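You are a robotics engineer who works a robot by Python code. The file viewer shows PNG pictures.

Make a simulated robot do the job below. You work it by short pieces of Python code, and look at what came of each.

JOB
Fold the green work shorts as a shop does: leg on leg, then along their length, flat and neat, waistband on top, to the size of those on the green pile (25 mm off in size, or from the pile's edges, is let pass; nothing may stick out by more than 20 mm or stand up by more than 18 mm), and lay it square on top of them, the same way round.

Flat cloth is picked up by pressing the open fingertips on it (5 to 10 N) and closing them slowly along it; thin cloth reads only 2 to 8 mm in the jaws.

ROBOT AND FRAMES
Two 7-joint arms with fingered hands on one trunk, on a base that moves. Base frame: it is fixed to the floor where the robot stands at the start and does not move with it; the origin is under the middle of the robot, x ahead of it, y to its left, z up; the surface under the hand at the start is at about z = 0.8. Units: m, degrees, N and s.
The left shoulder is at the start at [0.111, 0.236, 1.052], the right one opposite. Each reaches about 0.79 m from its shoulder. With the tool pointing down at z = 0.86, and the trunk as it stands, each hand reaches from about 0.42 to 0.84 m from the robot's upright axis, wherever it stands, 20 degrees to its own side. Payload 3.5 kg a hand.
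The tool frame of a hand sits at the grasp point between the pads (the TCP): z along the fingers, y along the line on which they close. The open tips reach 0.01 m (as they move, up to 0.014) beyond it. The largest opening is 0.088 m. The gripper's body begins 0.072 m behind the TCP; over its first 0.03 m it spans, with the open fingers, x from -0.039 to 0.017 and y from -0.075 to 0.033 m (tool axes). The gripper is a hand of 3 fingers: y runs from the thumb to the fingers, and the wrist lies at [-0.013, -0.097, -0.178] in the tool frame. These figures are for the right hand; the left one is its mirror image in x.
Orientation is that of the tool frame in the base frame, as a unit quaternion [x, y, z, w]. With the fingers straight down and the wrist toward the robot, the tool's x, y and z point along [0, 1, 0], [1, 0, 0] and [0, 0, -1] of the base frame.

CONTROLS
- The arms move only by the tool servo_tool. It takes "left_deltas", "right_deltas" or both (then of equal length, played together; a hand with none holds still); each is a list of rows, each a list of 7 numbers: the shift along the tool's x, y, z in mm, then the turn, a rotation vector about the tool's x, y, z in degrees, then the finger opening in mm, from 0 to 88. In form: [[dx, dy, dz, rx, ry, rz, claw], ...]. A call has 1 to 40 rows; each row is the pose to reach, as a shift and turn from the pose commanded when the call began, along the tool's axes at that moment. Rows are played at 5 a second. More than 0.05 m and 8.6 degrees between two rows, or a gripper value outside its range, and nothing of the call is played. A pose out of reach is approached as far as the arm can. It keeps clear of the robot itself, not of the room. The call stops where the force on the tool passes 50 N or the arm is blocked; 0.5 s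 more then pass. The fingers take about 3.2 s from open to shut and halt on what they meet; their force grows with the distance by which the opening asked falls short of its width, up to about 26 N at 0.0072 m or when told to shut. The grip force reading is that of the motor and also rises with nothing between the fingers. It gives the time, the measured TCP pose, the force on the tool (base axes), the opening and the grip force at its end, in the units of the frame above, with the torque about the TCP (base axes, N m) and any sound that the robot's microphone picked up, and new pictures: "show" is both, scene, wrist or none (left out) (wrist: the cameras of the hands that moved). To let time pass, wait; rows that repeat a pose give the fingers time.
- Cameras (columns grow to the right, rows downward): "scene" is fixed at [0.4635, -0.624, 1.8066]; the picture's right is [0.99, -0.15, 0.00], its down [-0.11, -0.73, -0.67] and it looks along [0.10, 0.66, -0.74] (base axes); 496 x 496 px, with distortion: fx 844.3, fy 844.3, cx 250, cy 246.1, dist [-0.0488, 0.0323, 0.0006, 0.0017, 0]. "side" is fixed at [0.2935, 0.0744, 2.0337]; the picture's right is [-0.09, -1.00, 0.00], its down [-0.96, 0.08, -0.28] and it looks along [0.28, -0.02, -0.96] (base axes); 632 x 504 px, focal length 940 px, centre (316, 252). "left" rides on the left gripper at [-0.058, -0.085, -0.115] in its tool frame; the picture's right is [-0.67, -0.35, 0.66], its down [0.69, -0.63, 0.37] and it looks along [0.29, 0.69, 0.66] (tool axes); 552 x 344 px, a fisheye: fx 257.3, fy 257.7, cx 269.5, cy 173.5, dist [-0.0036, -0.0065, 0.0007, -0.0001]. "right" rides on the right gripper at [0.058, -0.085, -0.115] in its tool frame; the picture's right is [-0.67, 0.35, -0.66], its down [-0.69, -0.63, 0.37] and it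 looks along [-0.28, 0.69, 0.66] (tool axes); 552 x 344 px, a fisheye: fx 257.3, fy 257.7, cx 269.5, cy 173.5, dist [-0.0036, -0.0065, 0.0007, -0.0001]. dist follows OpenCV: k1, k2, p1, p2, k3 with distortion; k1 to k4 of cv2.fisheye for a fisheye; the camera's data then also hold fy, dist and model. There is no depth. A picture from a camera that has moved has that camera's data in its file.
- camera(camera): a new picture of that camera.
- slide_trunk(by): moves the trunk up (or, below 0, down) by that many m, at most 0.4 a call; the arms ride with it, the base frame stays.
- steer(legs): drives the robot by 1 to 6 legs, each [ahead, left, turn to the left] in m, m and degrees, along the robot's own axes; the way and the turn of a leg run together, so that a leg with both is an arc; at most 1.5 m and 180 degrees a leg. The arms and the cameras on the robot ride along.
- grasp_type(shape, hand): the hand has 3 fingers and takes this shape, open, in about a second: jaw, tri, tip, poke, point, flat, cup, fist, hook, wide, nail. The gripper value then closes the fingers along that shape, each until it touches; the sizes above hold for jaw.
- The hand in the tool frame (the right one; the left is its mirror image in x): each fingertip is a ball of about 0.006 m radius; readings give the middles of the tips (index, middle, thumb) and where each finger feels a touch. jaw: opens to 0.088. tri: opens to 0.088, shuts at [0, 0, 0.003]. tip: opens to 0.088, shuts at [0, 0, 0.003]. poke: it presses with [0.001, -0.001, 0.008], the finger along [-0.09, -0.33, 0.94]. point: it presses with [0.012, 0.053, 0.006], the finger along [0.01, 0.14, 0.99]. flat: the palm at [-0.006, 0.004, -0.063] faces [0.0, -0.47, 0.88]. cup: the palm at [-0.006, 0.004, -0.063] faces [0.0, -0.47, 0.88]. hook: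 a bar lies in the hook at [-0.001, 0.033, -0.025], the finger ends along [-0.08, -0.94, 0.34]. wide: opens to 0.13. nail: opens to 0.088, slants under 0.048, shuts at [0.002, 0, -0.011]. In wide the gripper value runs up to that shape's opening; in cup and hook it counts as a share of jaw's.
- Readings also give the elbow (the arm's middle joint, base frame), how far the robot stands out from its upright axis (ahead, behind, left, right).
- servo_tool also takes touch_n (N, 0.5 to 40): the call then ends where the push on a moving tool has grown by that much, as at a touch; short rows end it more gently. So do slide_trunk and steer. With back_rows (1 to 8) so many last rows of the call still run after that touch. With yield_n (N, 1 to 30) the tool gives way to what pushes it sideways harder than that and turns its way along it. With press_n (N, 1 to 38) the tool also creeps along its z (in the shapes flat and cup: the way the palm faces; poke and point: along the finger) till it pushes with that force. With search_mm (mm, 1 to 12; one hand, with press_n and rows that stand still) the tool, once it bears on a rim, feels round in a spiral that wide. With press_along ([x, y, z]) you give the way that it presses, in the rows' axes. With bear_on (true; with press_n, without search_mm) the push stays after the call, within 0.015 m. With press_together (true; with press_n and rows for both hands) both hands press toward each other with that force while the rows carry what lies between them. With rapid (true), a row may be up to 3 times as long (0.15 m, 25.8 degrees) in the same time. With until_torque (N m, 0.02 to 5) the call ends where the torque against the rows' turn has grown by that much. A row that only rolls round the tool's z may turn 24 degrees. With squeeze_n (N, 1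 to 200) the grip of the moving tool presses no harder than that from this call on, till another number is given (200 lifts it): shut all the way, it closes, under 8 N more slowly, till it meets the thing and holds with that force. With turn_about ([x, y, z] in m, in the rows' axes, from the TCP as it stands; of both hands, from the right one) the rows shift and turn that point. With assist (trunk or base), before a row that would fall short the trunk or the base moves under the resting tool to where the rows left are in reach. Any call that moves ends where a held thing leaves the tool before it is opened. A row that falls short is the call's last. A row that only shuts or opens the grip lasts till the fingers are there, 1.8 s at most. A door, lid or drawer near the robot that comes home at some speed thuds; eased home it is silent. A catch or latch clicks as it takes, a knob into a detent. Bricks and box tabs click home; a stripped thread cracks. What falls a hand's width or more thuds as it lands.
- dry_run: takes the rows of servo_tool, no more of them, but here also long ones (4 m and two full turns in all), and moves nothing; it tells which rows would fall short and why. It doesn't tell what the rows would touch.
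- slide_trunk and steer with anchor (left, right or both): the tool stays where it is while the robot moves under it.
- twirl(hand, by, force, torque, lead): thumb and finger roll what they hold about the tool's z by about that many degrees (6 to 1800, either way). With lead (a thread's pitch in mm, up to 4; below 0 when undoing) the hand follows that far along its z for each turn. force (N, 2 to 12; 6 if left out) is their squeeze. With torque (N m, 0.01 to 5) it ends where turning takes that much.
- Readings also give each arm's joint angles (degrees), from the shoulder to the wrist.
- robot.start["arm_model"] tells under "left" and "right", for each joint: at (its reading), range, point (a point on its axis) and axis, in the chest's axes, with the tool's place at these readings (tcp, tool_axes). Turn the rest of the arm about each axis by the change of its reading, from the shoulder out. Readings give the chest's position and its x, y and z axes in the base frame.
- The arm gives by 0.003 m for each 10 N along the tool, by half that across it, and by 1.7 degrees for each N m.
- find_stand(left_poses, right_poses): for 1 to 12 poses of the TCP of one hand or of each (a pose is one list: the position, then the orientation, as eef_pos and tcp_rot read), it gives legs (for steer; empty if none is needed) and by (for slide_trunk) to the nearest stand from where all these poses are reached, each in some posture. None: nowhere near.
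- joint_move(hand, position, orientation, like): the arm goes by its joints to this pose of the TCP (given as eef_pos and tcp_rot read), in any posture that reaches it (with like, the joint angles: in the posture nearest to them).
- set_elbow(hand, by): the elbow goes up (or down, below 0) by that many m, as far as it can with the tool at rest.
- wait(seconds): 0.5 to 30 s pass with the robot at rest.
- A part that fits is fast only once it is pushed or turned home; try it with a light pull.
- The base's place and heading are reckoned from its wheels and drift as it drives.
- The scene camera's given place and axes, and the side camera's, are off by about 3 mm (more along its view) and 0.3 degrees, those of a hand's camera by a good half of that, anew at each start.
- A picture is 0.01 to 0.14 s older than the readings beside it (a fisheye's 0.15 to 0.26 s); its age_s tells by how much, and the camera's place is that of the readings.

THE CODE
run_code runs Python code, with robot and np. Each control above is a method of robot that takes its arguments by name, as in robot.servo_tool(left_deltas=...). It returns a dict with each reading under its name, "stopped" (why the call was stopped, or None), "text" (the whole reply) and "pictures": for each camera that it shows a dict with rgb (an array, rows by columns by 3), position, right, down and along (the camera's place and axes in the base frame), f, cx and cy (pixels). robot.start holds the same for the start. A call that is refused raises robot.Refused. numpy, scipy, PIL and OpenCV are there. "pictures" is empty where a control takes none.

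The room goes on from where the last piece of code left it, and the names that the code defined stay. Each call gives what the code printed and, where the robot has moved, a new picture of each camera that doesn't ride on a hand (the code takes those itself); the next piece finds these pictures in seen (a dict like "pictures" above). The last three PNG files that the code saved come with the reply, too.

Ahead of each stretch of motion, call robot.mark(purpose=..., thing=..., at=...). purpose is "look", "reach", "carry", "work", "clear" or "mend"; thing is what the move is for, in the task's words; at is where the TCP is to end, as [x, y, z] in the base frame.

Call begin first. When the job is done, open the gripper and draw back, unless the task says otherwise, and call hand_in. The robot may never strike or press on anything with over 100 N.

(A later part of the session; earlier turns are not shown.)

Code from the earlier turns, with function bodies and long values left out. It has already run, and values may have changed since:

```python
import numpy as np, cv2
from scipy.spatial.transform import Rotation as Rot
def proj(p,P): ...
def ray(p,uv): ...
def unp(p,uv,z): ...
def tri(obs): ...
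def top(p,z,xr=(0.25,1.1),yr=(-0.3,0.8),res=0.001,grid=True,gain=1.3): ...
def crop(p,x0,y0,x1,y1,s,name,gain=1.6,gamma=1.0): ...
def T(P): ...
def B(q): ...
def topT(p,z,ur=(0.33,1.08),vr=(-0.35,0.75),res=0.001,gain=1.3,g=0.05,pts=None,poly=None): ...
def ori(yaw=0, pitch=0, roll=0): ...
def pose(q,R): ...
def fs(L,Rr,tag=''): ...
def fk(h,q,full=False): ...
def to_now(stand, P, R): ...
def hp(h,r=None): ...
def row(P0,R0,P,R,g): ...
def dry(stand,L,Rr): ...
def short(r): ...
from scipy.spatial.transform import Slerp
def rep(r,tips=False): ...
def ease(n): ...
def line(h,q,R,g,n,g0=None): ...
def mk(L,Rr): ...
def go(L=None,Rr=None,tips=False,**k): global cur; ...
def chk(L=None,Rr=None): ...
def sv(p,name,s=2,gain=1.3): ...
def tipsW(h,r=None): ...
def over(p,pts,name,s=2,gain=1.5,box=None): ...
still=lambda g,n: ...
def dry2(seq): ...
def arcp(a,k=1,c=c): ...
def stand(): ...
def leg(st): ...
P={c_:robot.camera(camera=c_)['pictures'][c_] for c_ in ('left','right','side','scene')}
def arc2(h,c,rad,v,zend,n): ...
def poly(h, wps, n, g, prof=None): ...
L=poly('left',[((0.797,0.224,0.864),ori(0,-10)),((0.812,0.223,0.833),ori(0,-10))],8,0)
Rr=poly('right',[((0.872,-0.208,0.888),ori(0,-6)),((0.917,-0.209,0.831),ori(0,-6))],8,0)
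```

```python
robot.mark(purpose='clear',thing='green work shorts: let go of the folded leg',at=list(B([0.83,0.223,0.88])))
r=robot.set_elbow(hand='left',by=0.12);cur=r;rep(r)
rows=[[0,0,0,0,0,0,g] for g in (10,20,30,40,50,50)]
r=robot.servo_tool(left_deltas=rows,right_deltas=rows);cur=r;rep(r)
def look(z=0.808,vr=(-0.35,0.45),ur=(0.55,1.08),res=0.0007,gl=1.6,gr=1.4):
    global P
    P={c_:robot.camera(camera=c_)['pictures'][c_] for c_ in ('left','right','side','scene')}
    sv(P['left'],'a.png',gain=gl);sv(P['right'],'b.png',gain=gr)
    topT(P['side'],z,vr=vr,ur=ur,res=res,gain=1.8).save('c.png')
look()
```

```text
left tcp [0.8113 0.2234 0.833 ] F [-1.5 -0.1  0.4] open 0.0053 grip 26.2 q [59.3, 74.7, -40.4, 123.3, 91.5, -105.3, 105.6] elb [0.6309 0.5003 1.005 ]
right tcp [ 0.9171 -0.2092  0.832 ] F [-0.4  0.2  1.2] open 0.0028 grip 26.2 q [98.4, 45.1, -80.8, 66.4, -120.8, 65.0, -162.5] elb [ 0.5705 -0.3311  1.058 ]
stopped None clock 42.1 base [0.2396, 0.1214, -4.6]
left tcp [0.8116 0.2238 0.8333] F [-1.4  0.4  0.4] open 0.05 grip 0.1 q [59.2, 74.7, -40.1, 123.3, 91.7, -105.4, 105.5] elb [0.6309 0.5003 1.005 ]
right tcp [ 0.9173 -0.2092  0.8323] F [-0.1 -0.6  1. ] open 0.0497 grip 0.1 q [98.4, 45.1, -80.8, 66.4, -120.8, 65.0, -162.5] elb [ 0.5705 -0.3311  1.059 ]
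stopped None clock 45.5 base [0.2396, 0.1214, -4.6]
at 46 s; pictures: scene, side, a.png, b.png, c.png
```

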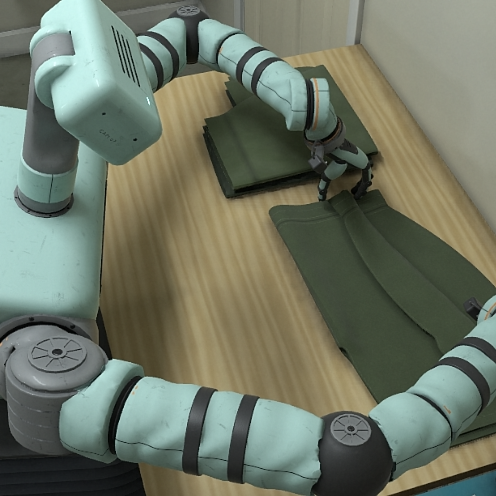

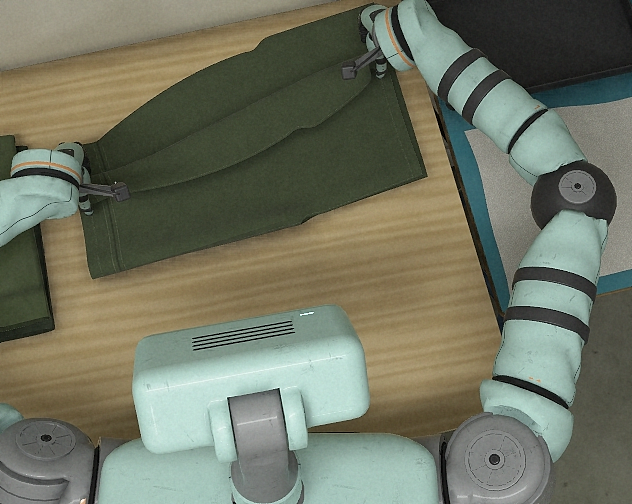

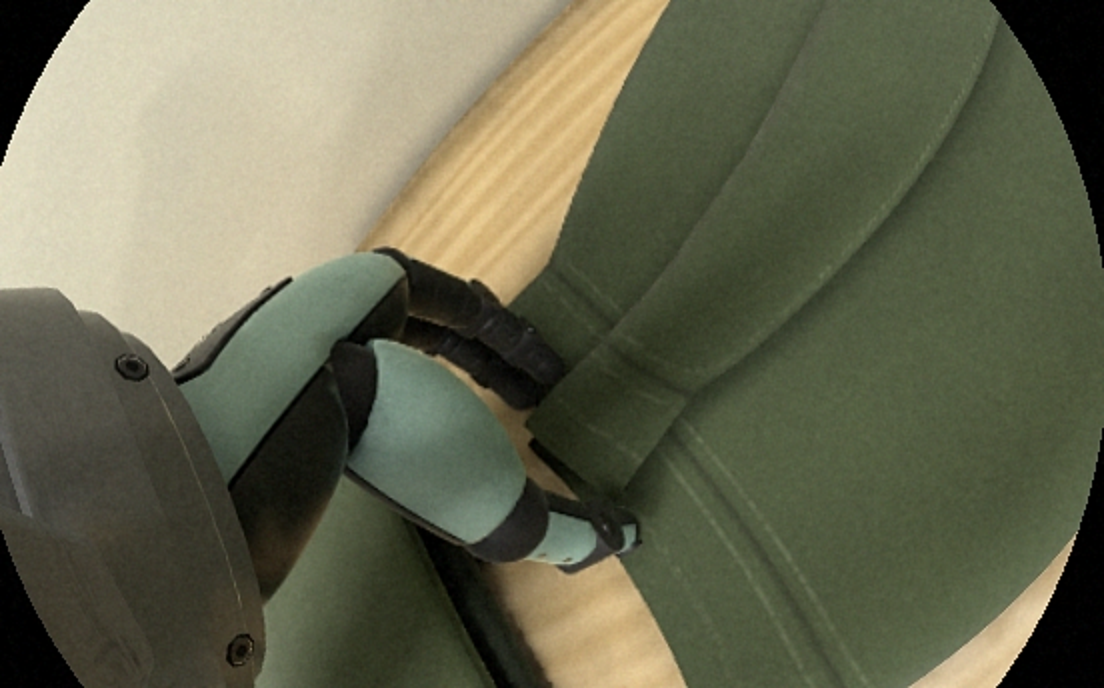

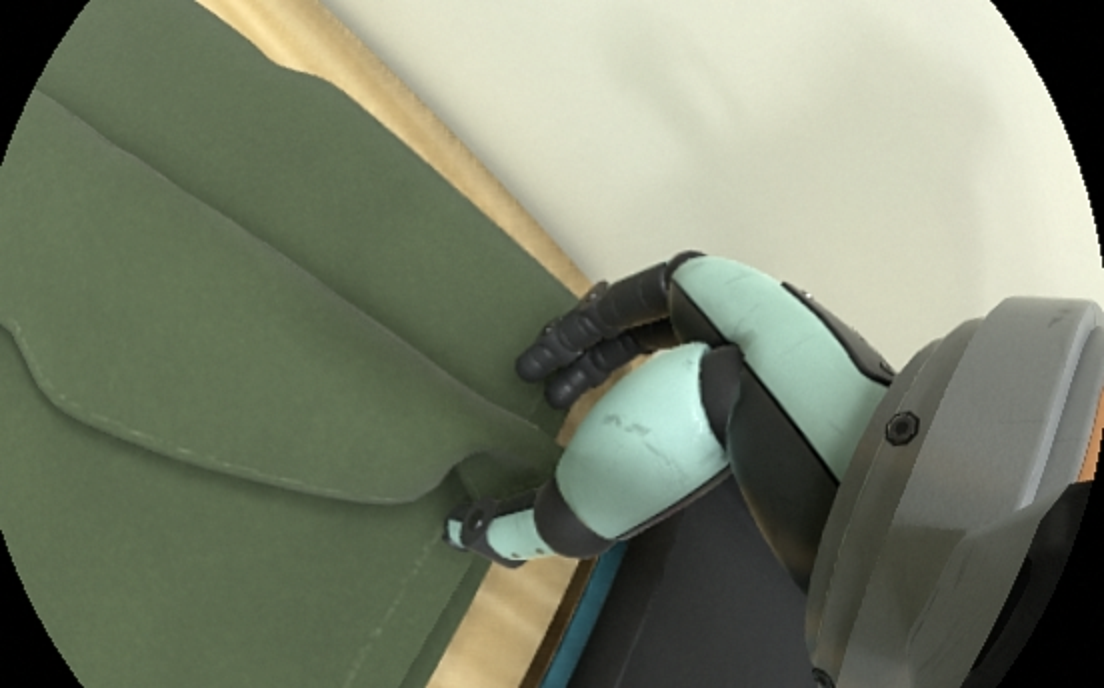

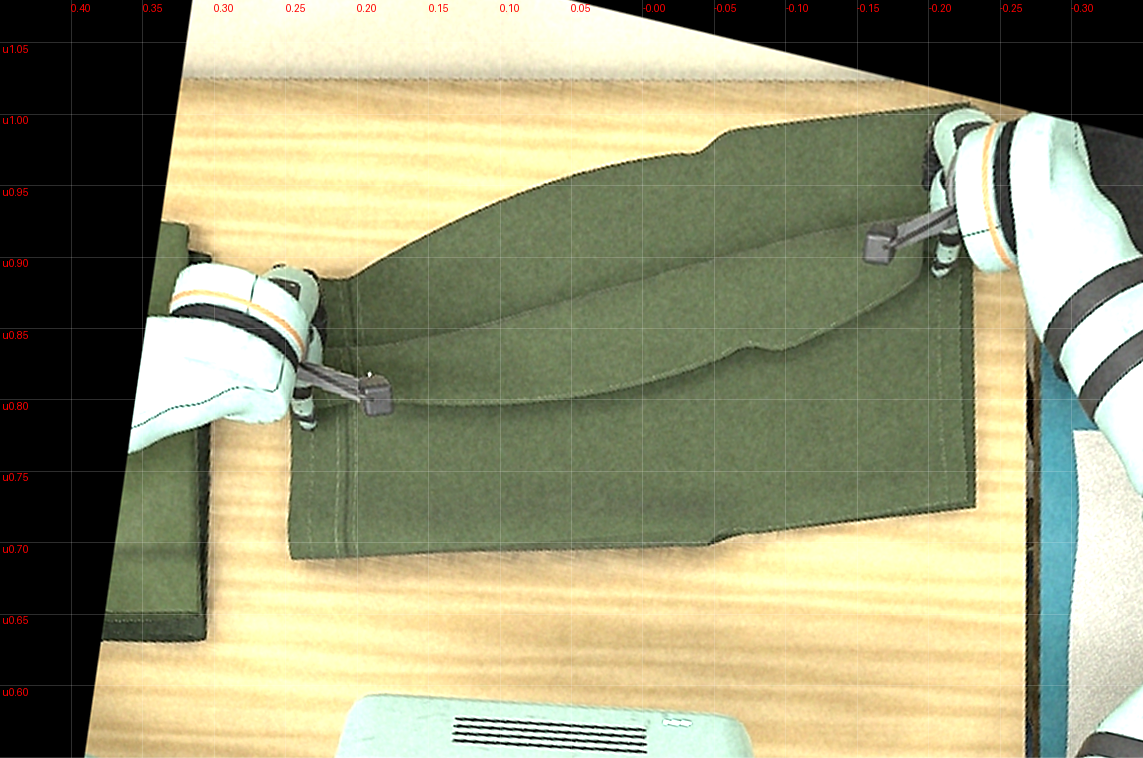

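```python
crop(P['side'],220,40,420,200,6,'a.png',gain=2.4)
crop(P['scene'],260,170,496,420,5,'b.png',gain=2.2)
crop(P['right'],0,100,300,300,4,'c.png',gain=1.9)
```

```text
at 46 s; pictures: a.png, b.png, c.png
```

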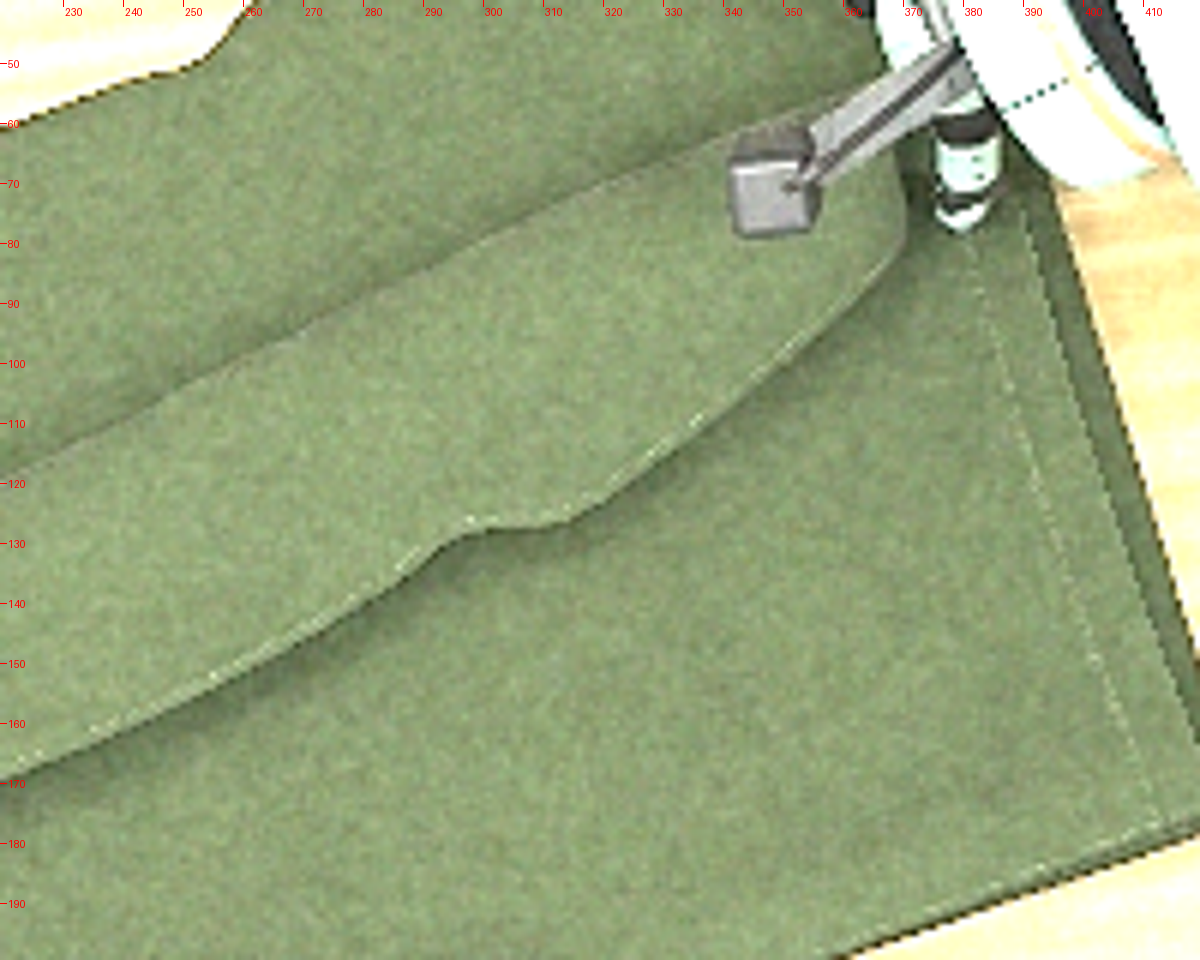

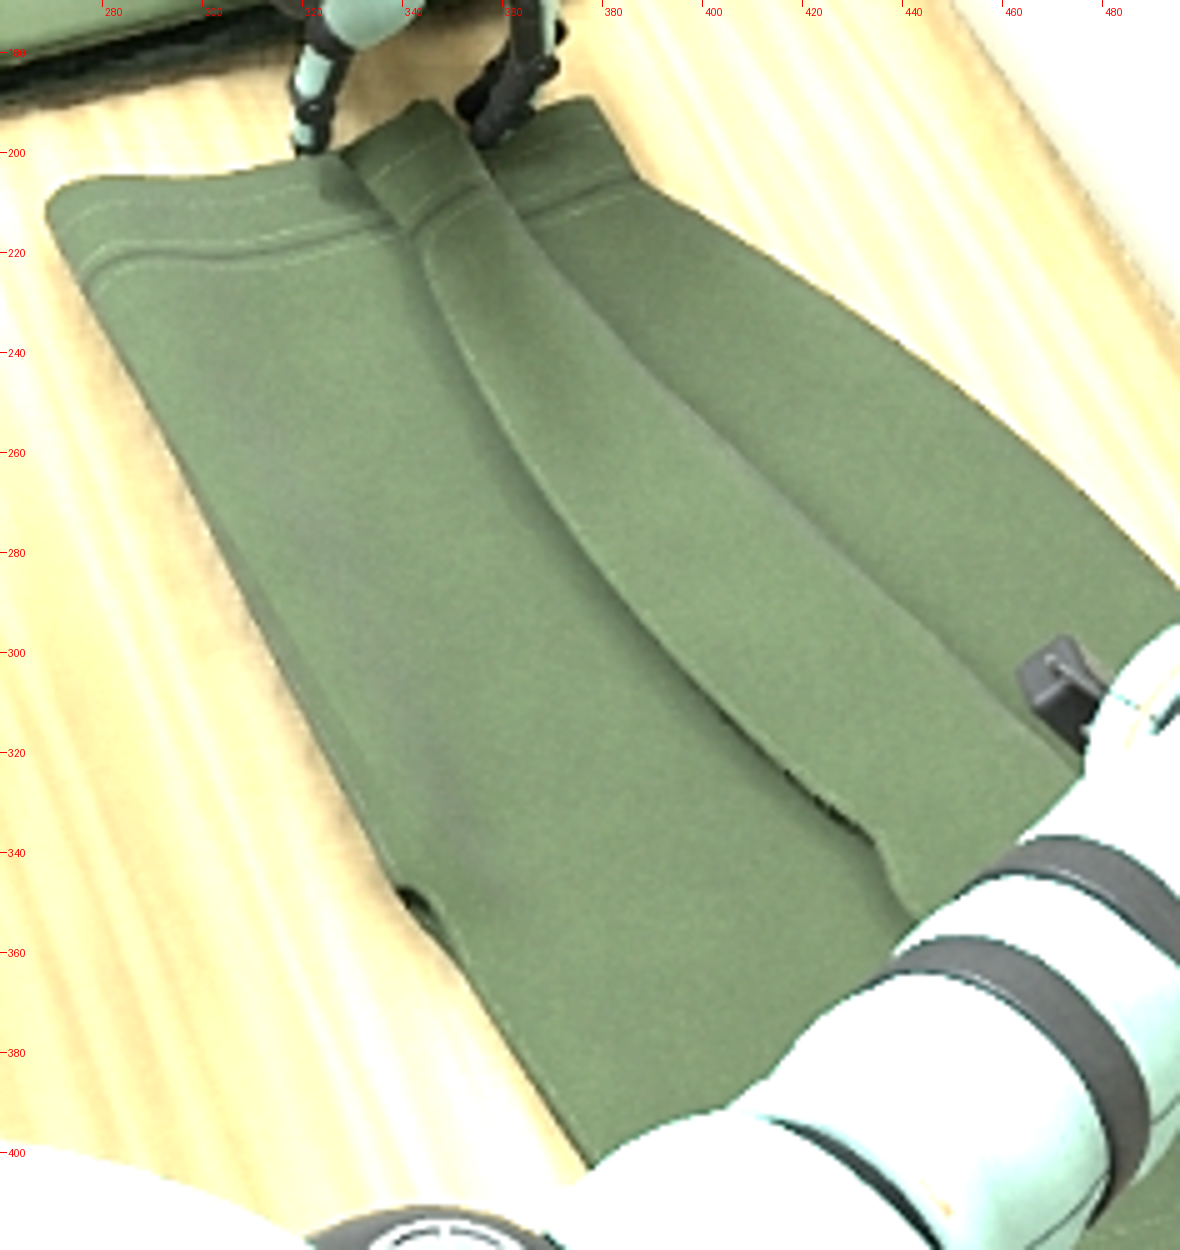

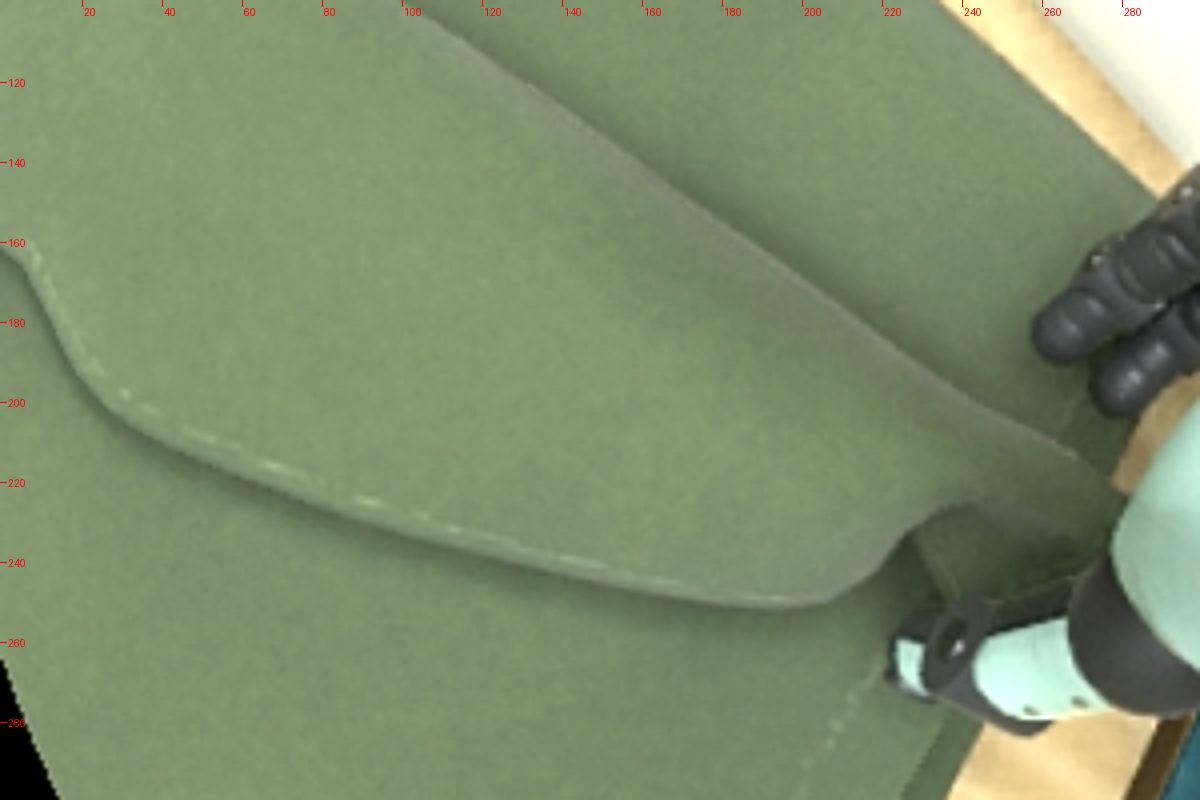

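```python
x,e=tri([(P['side'],(297,128.5)),(P['scene'],(434,338)),(P['right'],(5,165))]);print('notch',T(x),e)
x,e=tri([(P['side'],(297,128.5)),(P['right'],(5,165))]);print('notch',T(x),e)
x,e=tri([(P['scene'],(343,216.5)),(P['left'],(344,197))]);print('wb flap corner',T(x),e)
L=poly('left',[((0.805,0.218,0.87),ori(0,-8)),((0.74,0.16,0.88),ori(5,0)),((0.675,0.115,0.86),ori(10,0))],10,60)
Rr=poly('right',[((0.905,-0.205,0.87),ori(0,-4)),((0.82,-0.17,0.88),ori(0,0)),((0.73,-0.135,0.86),ori(0,0))],10,60)
if chk(L,Rr):
    robot.mark(purpose='mend',thing='green work shorts: turn out the folded-back side strip',at=list(B([0.675,0.115,0.86])))
    r=go(L,Rr)
    r=robot.grasp_type(shape='flat',hand='left');r=robot.grasp_type(shape='flat',hand='right');cur=r;rep(r,True)
    print(T(tipsW('left')),T(tipsW('right')))
    look()
```

```text
notch [ 0.8401 -0.0728  0.8024] [0.0005, 0.002, 0.0016]
notch [ 0.8409 -0.0734  0.8008] [0.0001, 0.0001]
wb flap corner [0.8014 0.1898 0.8151] [0.0029, 0.0029]
left hand would fall short: row 10 (row 10: joint 4, 7 at its end (1 is at the shoulder); short by 0.017 m and 1.0 degrees; another posture of the arm reaches the last po
at 46 s; pictures: scene, side
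```

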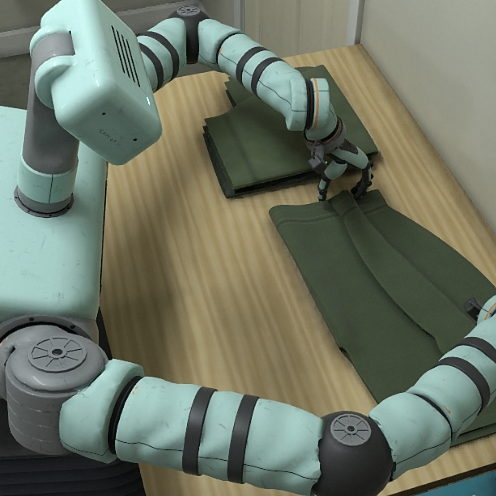

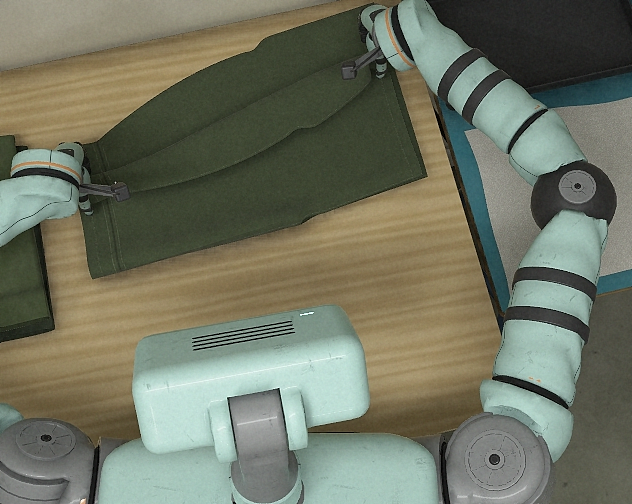

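```python
L=poly('left',[((0.805,0.218,0.87),ori(0,-10)),((0.75,0.165,0.88),ori(0,-10)),((0.695,0.125,0.865),ori(0,-10))],10,60)
Rr=poly('right',[((0.905,-0.205,0.87),ori(0,-6)),((0.82,-0.17,0.88),ori(0,-6)),((0.74,-0.135,0.865),ori(0,-6))],10,60)
if chk(L,Rr):
    robot.mark(purpose='mend',thing='green work shorts: turn out the folded-back side strip',at=list(B([0.695,0.125,0.865])))
    r=go(L,Rr)
    r=robot.grasp_type(shape='flat',hand='left');r=robot.grasp_type(shape='flat',hand='right');cur=r;rep(r,True)
    print(T(tipsW('left')),T(tipsW('right')))
    look()
```

```text
every row is in reach
left tcp [0.6957 0.1246 0.8645] F [1.4 0.5 1.9] open 0.0623 grip 0.0 q [85.9, 63.0, -61.8, 140.6, 109.6, -126.5, 151.1] elb [0.6949 0.4167 1.046 ]
right tcp [ 0.739  -0.135   0.8646] F [-0.2 -0.2  0.6] open 0.0605 grip 0.1 q [102.3, 62.9, -82.1, 120.4, -139.1, 81.3, -128.7] elb [ 0.5144 -0.3933  1.102 ]
stopped None clock 48.0 base [0.2396, 0.1214, -4.6]
left tcp [0.6959 0.1248 0.8645] F [1.4 0.5 1.9] open 0.0805 grip 0.1 q [85.9, 63.0, -61.7, 140.5, 109.6, -126.4, 151.0] elb [0.695  0.4167 1.045 ]
   tips [[-0.0101, 0.0803, -0.021], [0.0089, 0.0893, -0.0158], [-0.0336, 0.0478, -0.0387]] []
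right tcp [ 0.7392 -0.1353  0.8641] F [-0.  -0.1  0.5] open 0.0805 grip 0.0 q [102.2, 62.9, -82.0, 120.3, -138.9, 81.1, -128.8] elb [ 0.5144 -0.3933  1.102 ]
   tips [[0.0087, 0.0774, -0.0169], [-0.0091, 0.0873, -0.0138], [0.0397, 0.0436, -0.0387]] []
stopped None clock 49.8 base [0.2396, 0.1214, -4.6]
[[0.7786 0.1148 0.8712]
 [0.7866 0.1338 0.8645]
 [0.7497 0.0912 0.8943]] [[ 0.818  -0.1267  0.873 ]
 [ 0.8275 -0.1445  0.8688]
 [ 0.7866 -0.0958  0.8984]]
at 50 s; pictures: scene, side, a.png, b.png, c.png
```

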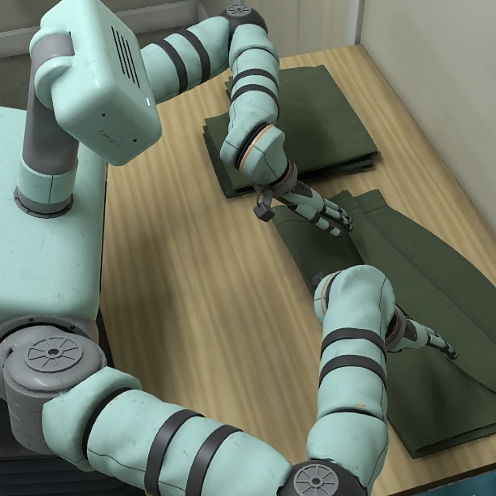

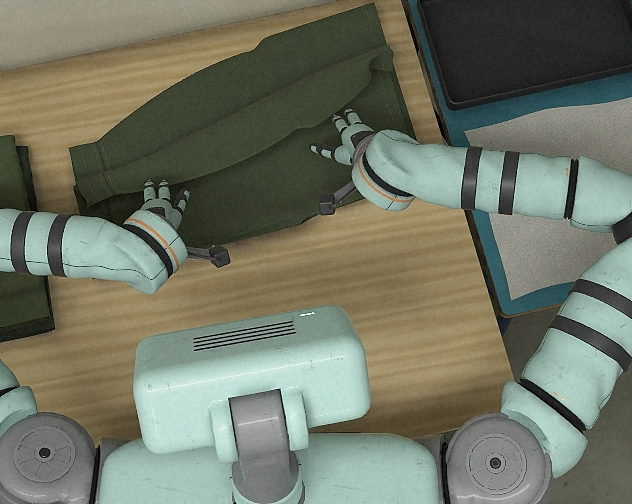

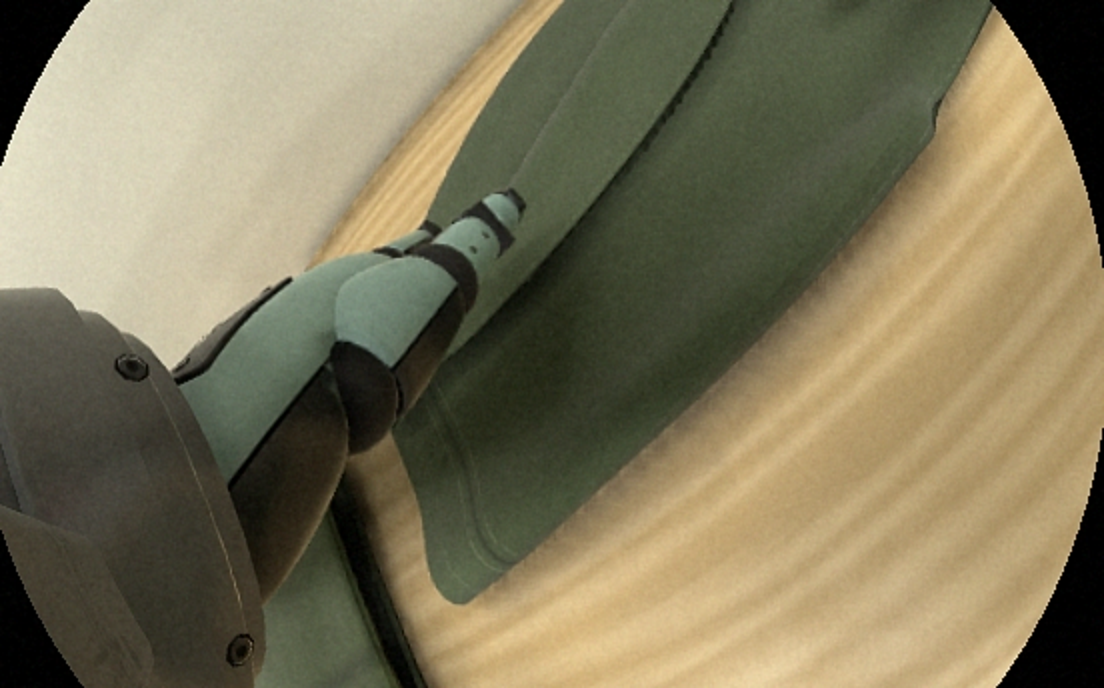

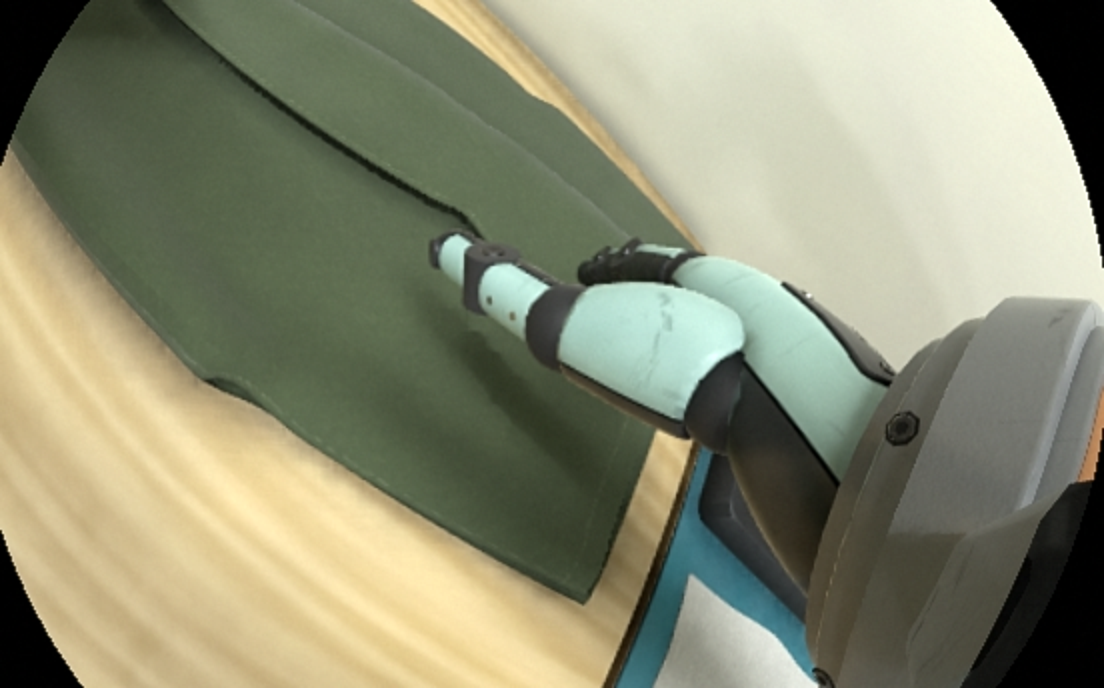

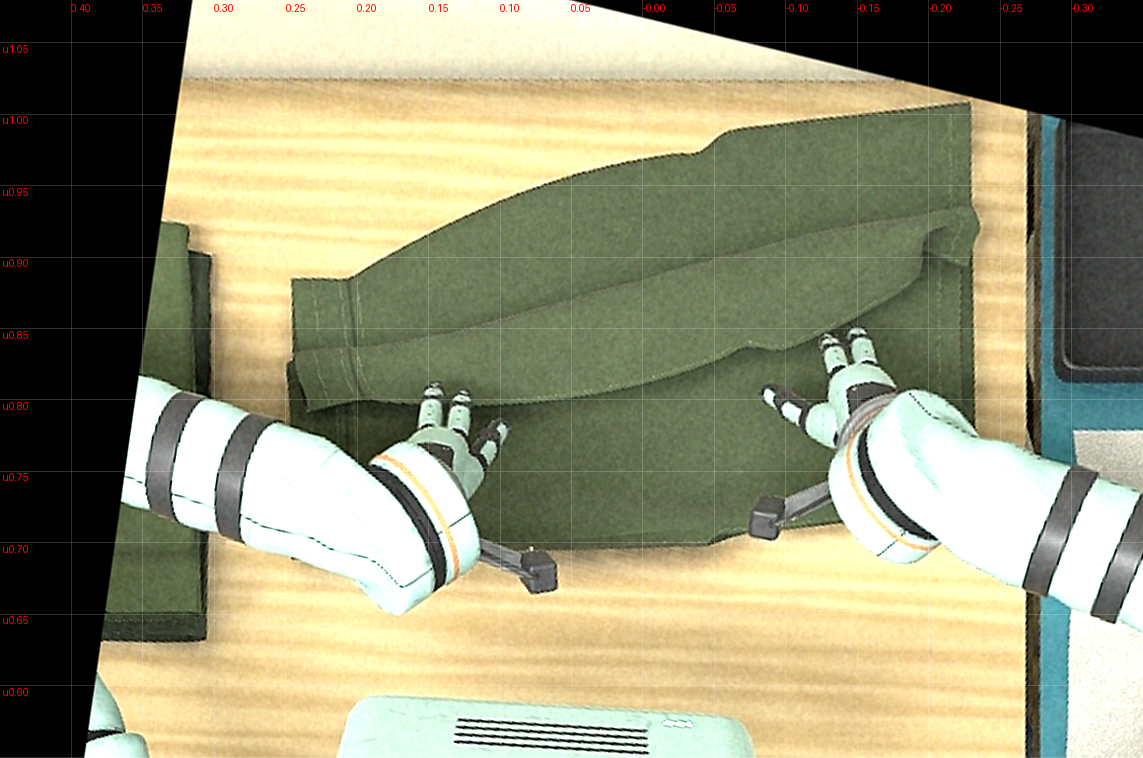

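```python
MID={h:np.array(cur[h+'_fingertips'][1]) for h in ('left','right')}
def tipq(h,q,R): return np.array(q)-T(R.apply(MID[h]))
RL=ori(0,-10,10);RR=ori(0,-4,-7)
for h,R in (('left',RL),('right',RR)): print(T(R.apply(np.array(cur[h+'_fingertips']))))
L=poly('left',[(tipq('left',(0.779,0.128,0.83),RL),RL),(tipq('left',(0.781,0.128,0.8115),RL),RL),(tipq('left',(0.795,0.128,0.811),RL),RL),(tipq('left',(0.835,0.13,0.811),RL),RL)],14,88)
Rr=poly('right',[(tipq('right',(0.83,-0.14,0.83),RR),RR),(tipq('right',(0.838,-0.14,0.8115),RR),RR),(tipq('right',(0.855,-0.14,0.811),RR),RR),(tipq('right',(0.895,-0.14,0.811),RR),RR)],14,88)
if chk(L,Rr):
    robot.mark(purpose='mend',thing='green work shorts: turn out the folded-back side strip',at=list(B(tipq('left',(0.93,0.135,0.811),RL))))
    r=go(L,Rr,tips=True);print(T(tipsW('left')),T(tipsW('right')));look()
```

```text
[[ 0.0824 -0.0136  0.0047]
 [ 0.0909  0.006   0.0013]
 [ 0.0527 -0.0398  0.0235]]
[[ 0.0783  0.0107  0.0103]
 [ 0.0881 -0.0074  0.0087]
 [ 0.0458  0.0441  0.0305]]
every row is in reach
left tcp [0.7437 0.1242 0.8095] F [-0.6 -0.2  0.9] open 0.0805 grip 0.1 q [79.8, 55.4, -65.5, 127.0, 101.2, -130.9, 140.6] elb [0.6996 0.3937 1.002 ]
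   tips [[-0.0101, 0.0803, -0.021], [0.0089, 0.0893, -0.0158], [-0.0336, 0.0478, -0.0387]] []
right tcp [ 0.8074 -0.1326  0.8026] F [-0.4  0.9  0.1] open 0.0805 grip 0.0 q [99.8, 49.6, -88.5, 102.8, -147.2, 77.9, -131.3] elb [ 0.5587 -0.3485  1.07  ]
   tips [[0.0089, 0.0813, -0.0219], [-0.0092, 0.0893, -0.0162], [0.0336, 0.0475, -0.0402]] []
stopped None clock 53.0 base [0.2396, 0.1214, -4.6]
[[0.8261 0.1103 0.8143]
 [0.8347 0.1299 0.8109]
 [0.7963 0.0843 0.8332]] [[ 0.8899 -0.1209  0.8178]
 [ 0.8977 -0.1396  0.8139]
 [ 0.8571 -0.0942  0.8352]]
at 53 s; pictures: scene, side, a.png, b.png, c.png
```

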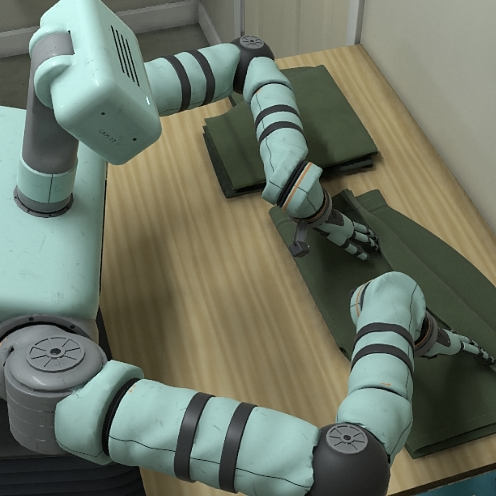

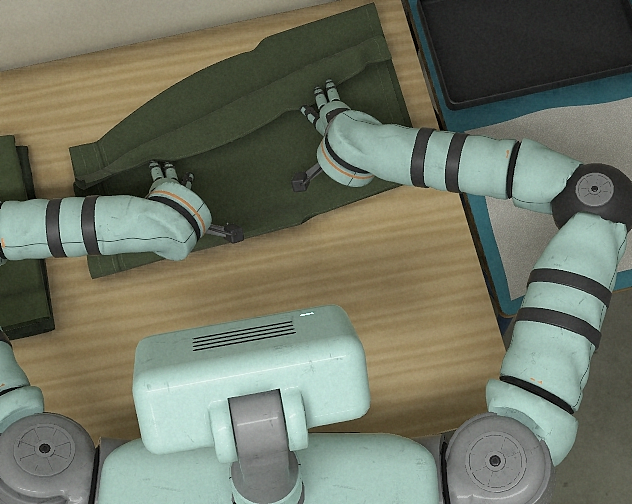

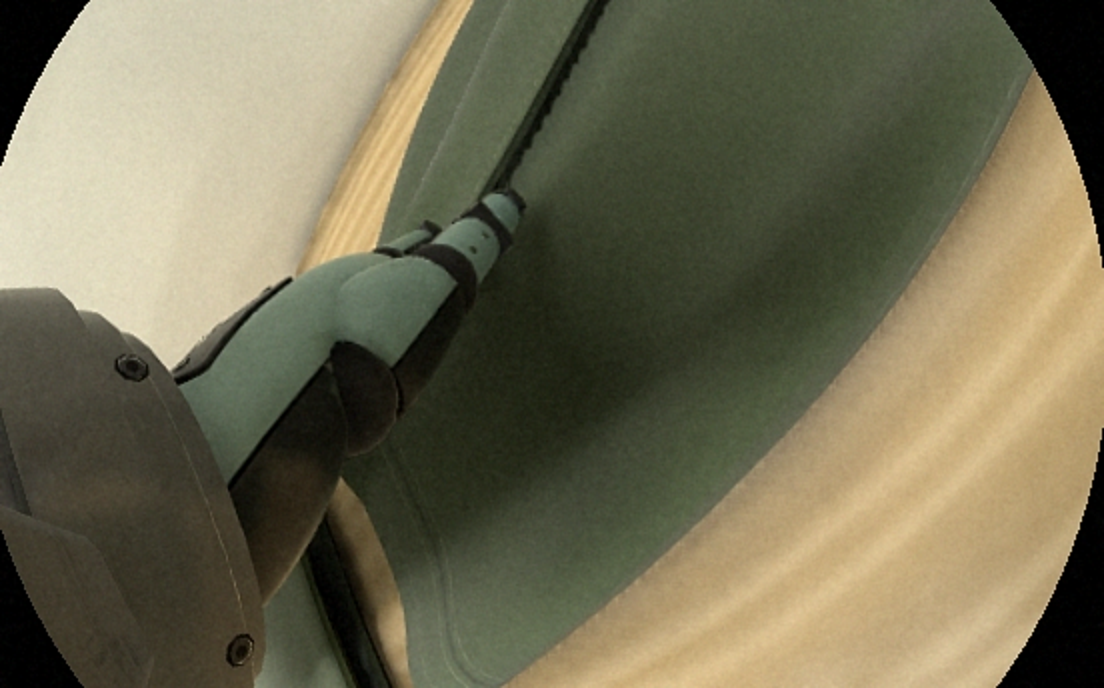

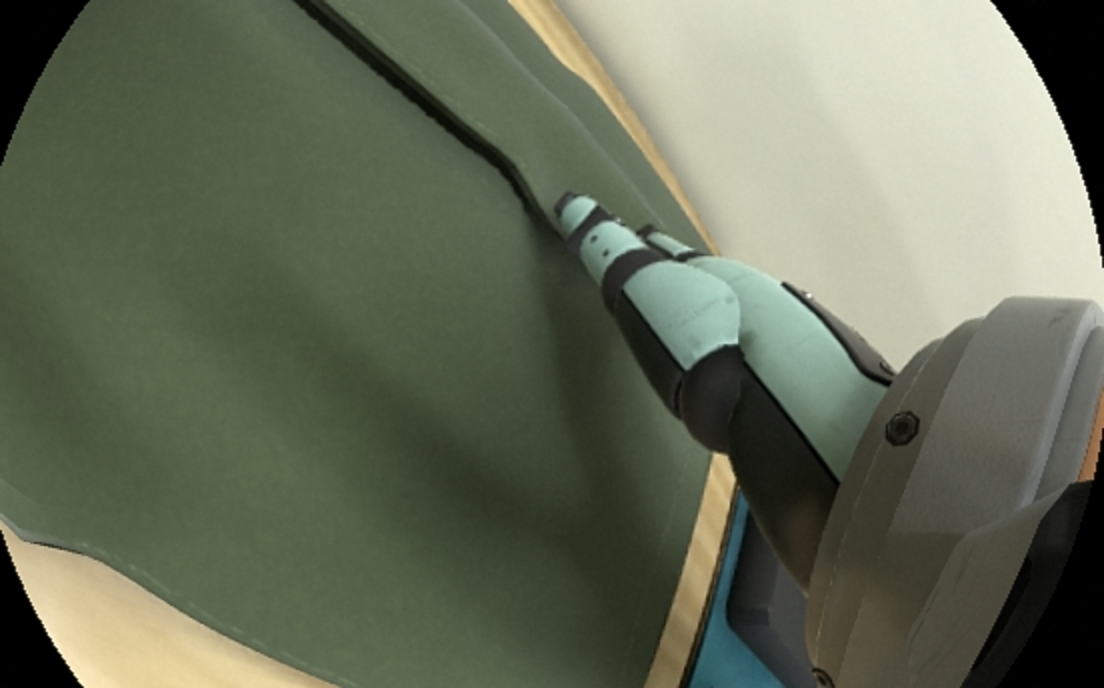

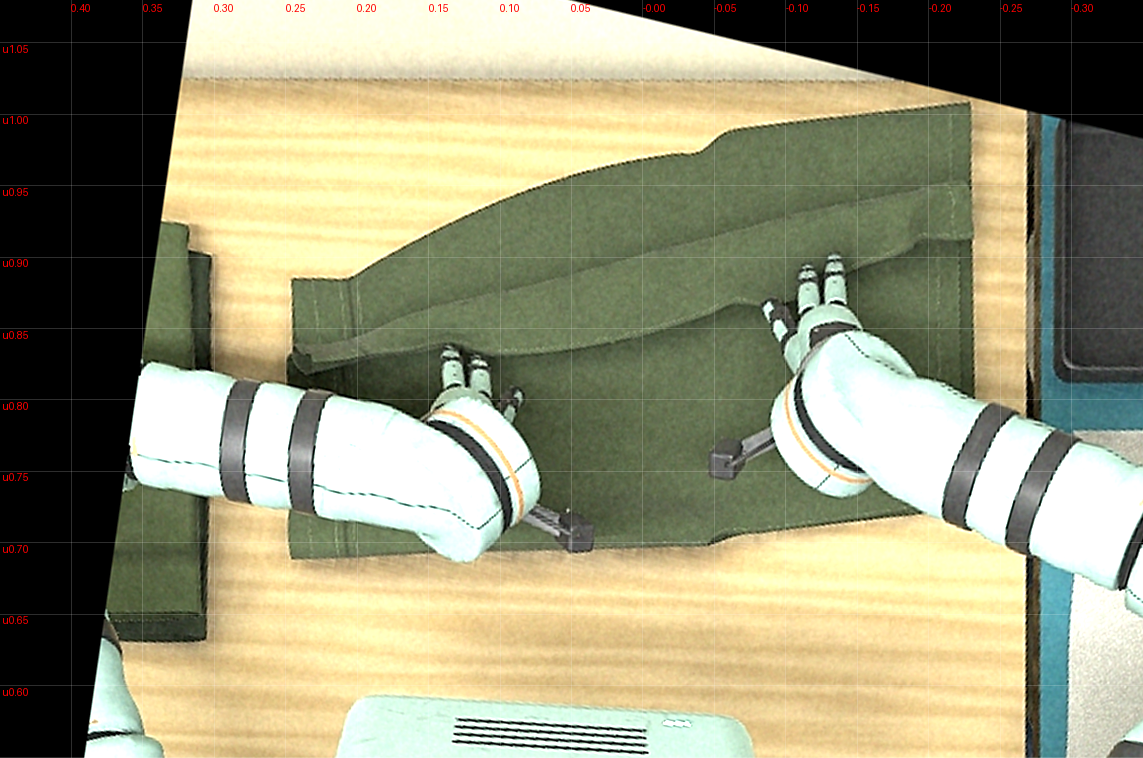

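```python
MID={h:np.array(cur[h+'_fingertips'][1]) for h in ('left','right')}
L=poly('left',[(tipq('left',(0.88,0.128,0.811),RL),RL),(tipq('left',(0.932,0.125,0.811),RL),RL)],12,88)
Rr=poly('right',[(tipq('right',(0.945,-0.14,0.8115),RR),RR),(tipq('right',(0.997,-0.14,0.811),RR),RR)],12,88)
if chk(L,Rr):
    r=go(L,Rr,tips=True);print(T(tipsW('left')),T(tipsW('right')));look()
```

```text
every row is in reach
left tcp [0.8416 0.1196 0.8101] F [-1.3 -0.4  1.8] open 0.0805 grip 0.0 q [77.2, 51.1, -57.2, 106.2, 91.8, -123.0, 116.1] elb [0.7014 0.3793 0.983 ]
   tips [[-0.0101, 0.0803, -0.021], [0.01, 0.0897, -0.0163], [-0.0336, 0.0478, -0.0387]] []
right tcp [ 0.907  -0.1327  0.8003] F [-0.5  0.3 -0.5] open 0.0805 grip 0.0 q [100.4, 36.5, -86.3, 71.7, -135.4, 69.2, -147.2] elb [ 0.593 -0.29   1.051]
   tips [[0.0089, 0.0813, -0.0219], [-0.0088, 0.0902, -0.0158], [0.0336, 0.0475, -0.0402]] []
stopped None clock 55.8 base [0.2396, 0.1214, -4.6]
[[0.9239 0.1057 0.8148]
 [0.933  0.1263 0.8122]
 [0.8941 0.0795 0.8334]] [[ 0.9895 -0.121   0.815 ]
 [ 0.9982 -0.1393  0.8105]
 [ 0.9568 -0.0943  0.8326]]
at 56 s; pictures: scene, side, a.png, b.png, c.png
```

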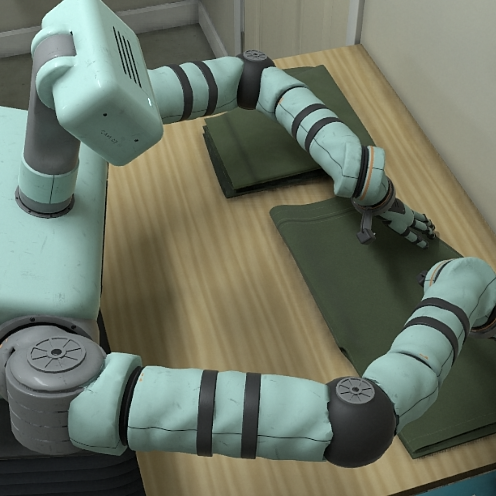

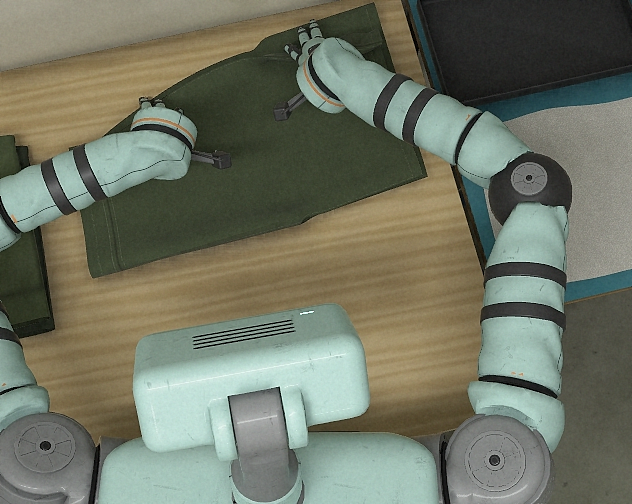

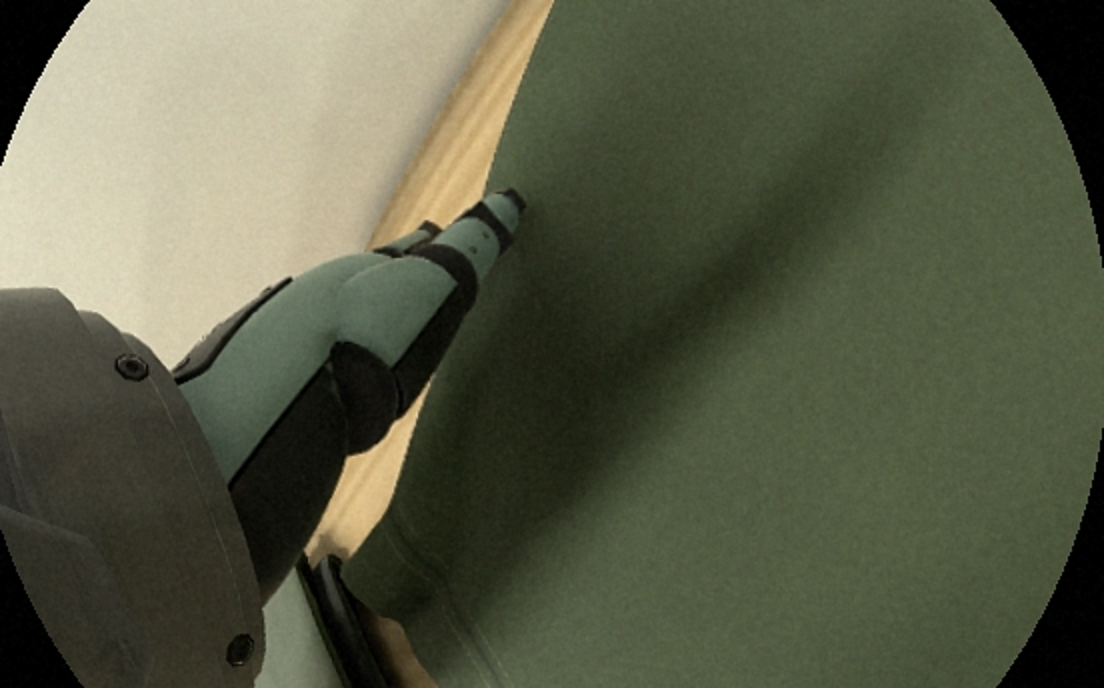

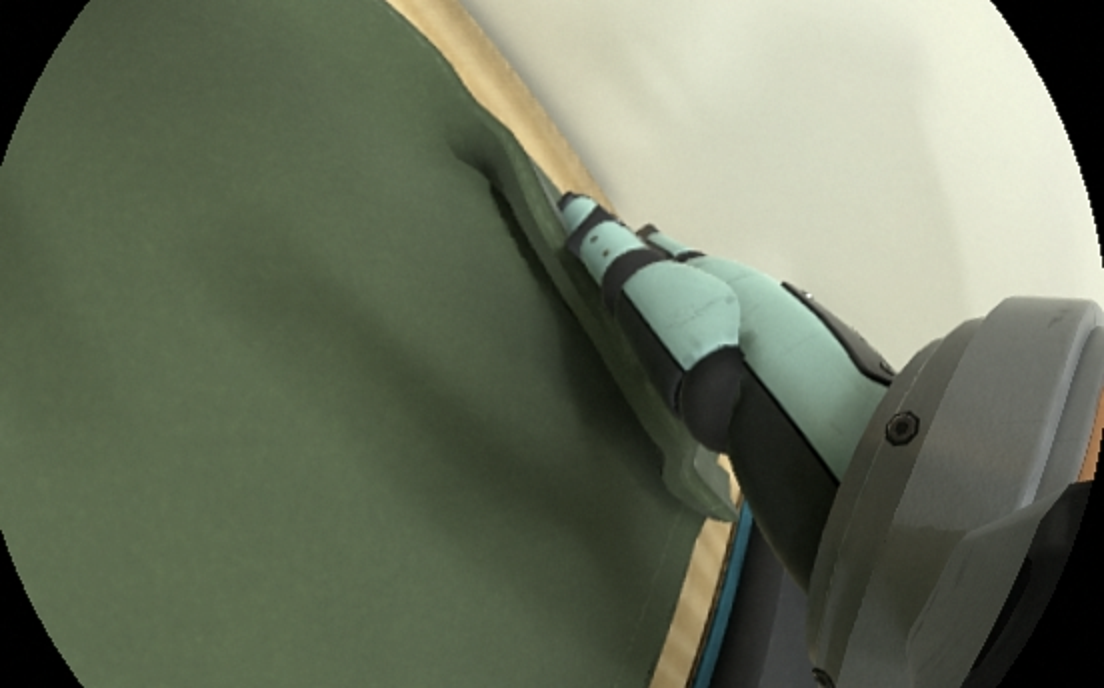

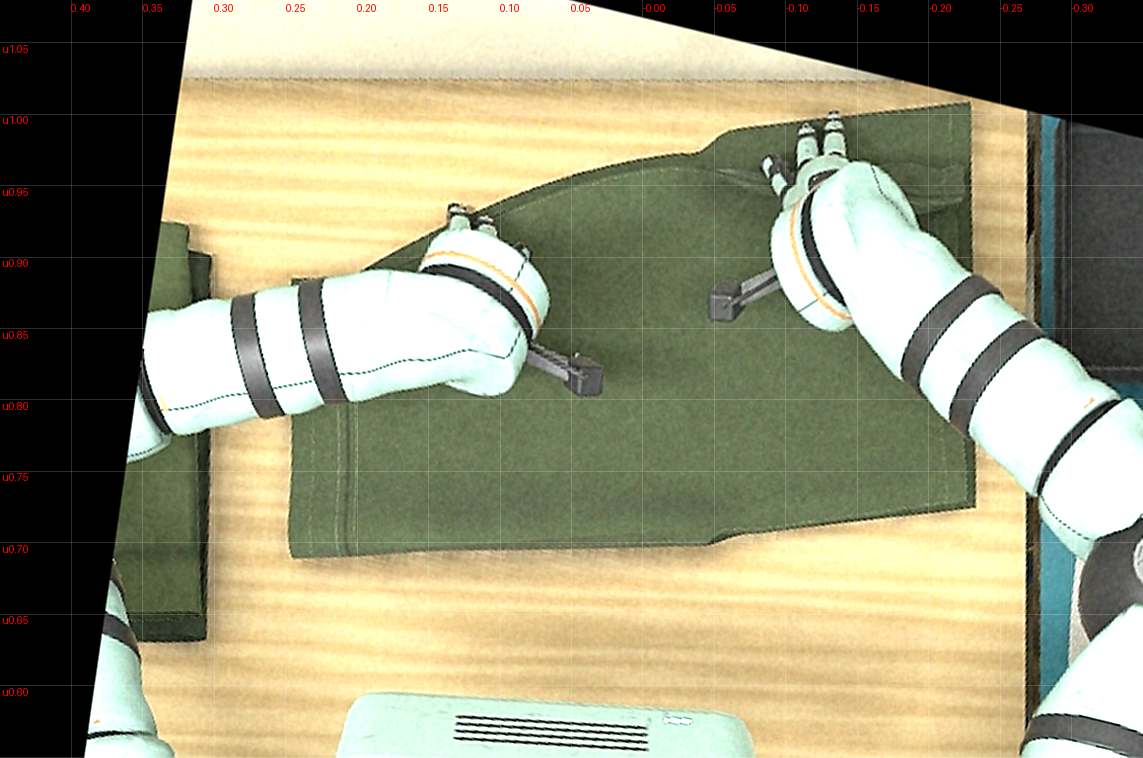

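```python
L=poly('left',[(tipq('left',(0.932,0.125,0.84),RL),RL),((0.83,0.16,0.90),ori(-20,-5,0))],9,88)
Rr=poly('right',[(tipq('right',(0.995,-0.14,0.845),RR),RR),(tipq('right',(0.95,-0.12,0.855),RR),RR),(tipq('right',(0.905,-0.10,0.84),RR),RR)],9,88)
if chk(L,Rr):
    r=go(L,Rr,tips=True);print(T(tipsW('left')),T(tipsW('right')));look()
    crop(P['side'],220,0,420,140,6,'a.png',gain=2.4)
```

```text
every row is in reach
left tcp [0.8297 0.1597 0.8997] F [0.  0.2 0.9] open 0.0805 grip 0.1 q [68.5, 66.7, -36.3, 119.3, 95.6, -107.0, 88.1] elb [0.6643 0.4608 1.006 ]
   tips [[-0.0101, 0.0803, -0.021], [0.01, 0.0897, -0.0163], [-0.0336, 0.0478, -0.0387]] []
right tcp [ 0.8147 -0.0923  0.8282] F [-0.8  0.5  1.1] open 0.0805 grip 0.1 q [104.4, 44.1, -87.9, 99.7, -144.6, 82.0, -131.8] elb [ 0.5764 -0.3189  1.084 ]
   tips [[0.0089, 0.0813, -0.0219], [-0.0088, 0.0902, -0.0158], [0.0336, 0.0475, -0.0402]] []
stopped None clock 58.1 base [0.2396, 0.1214, -4.6]
[[0.9032 0.1225 0.9141]
 [0.9185 0.1384 0.9086]
 [0.8662 0.111  0.9344]] [[ 0.8972 -0.0805  0.843 ]
 [ 0.9059 -0.0988  0.8385]
 [ 0.8645 -0.0539  0.8605]]
at 58 s; pictures: scene, side, b.png, c.png, a.png
```

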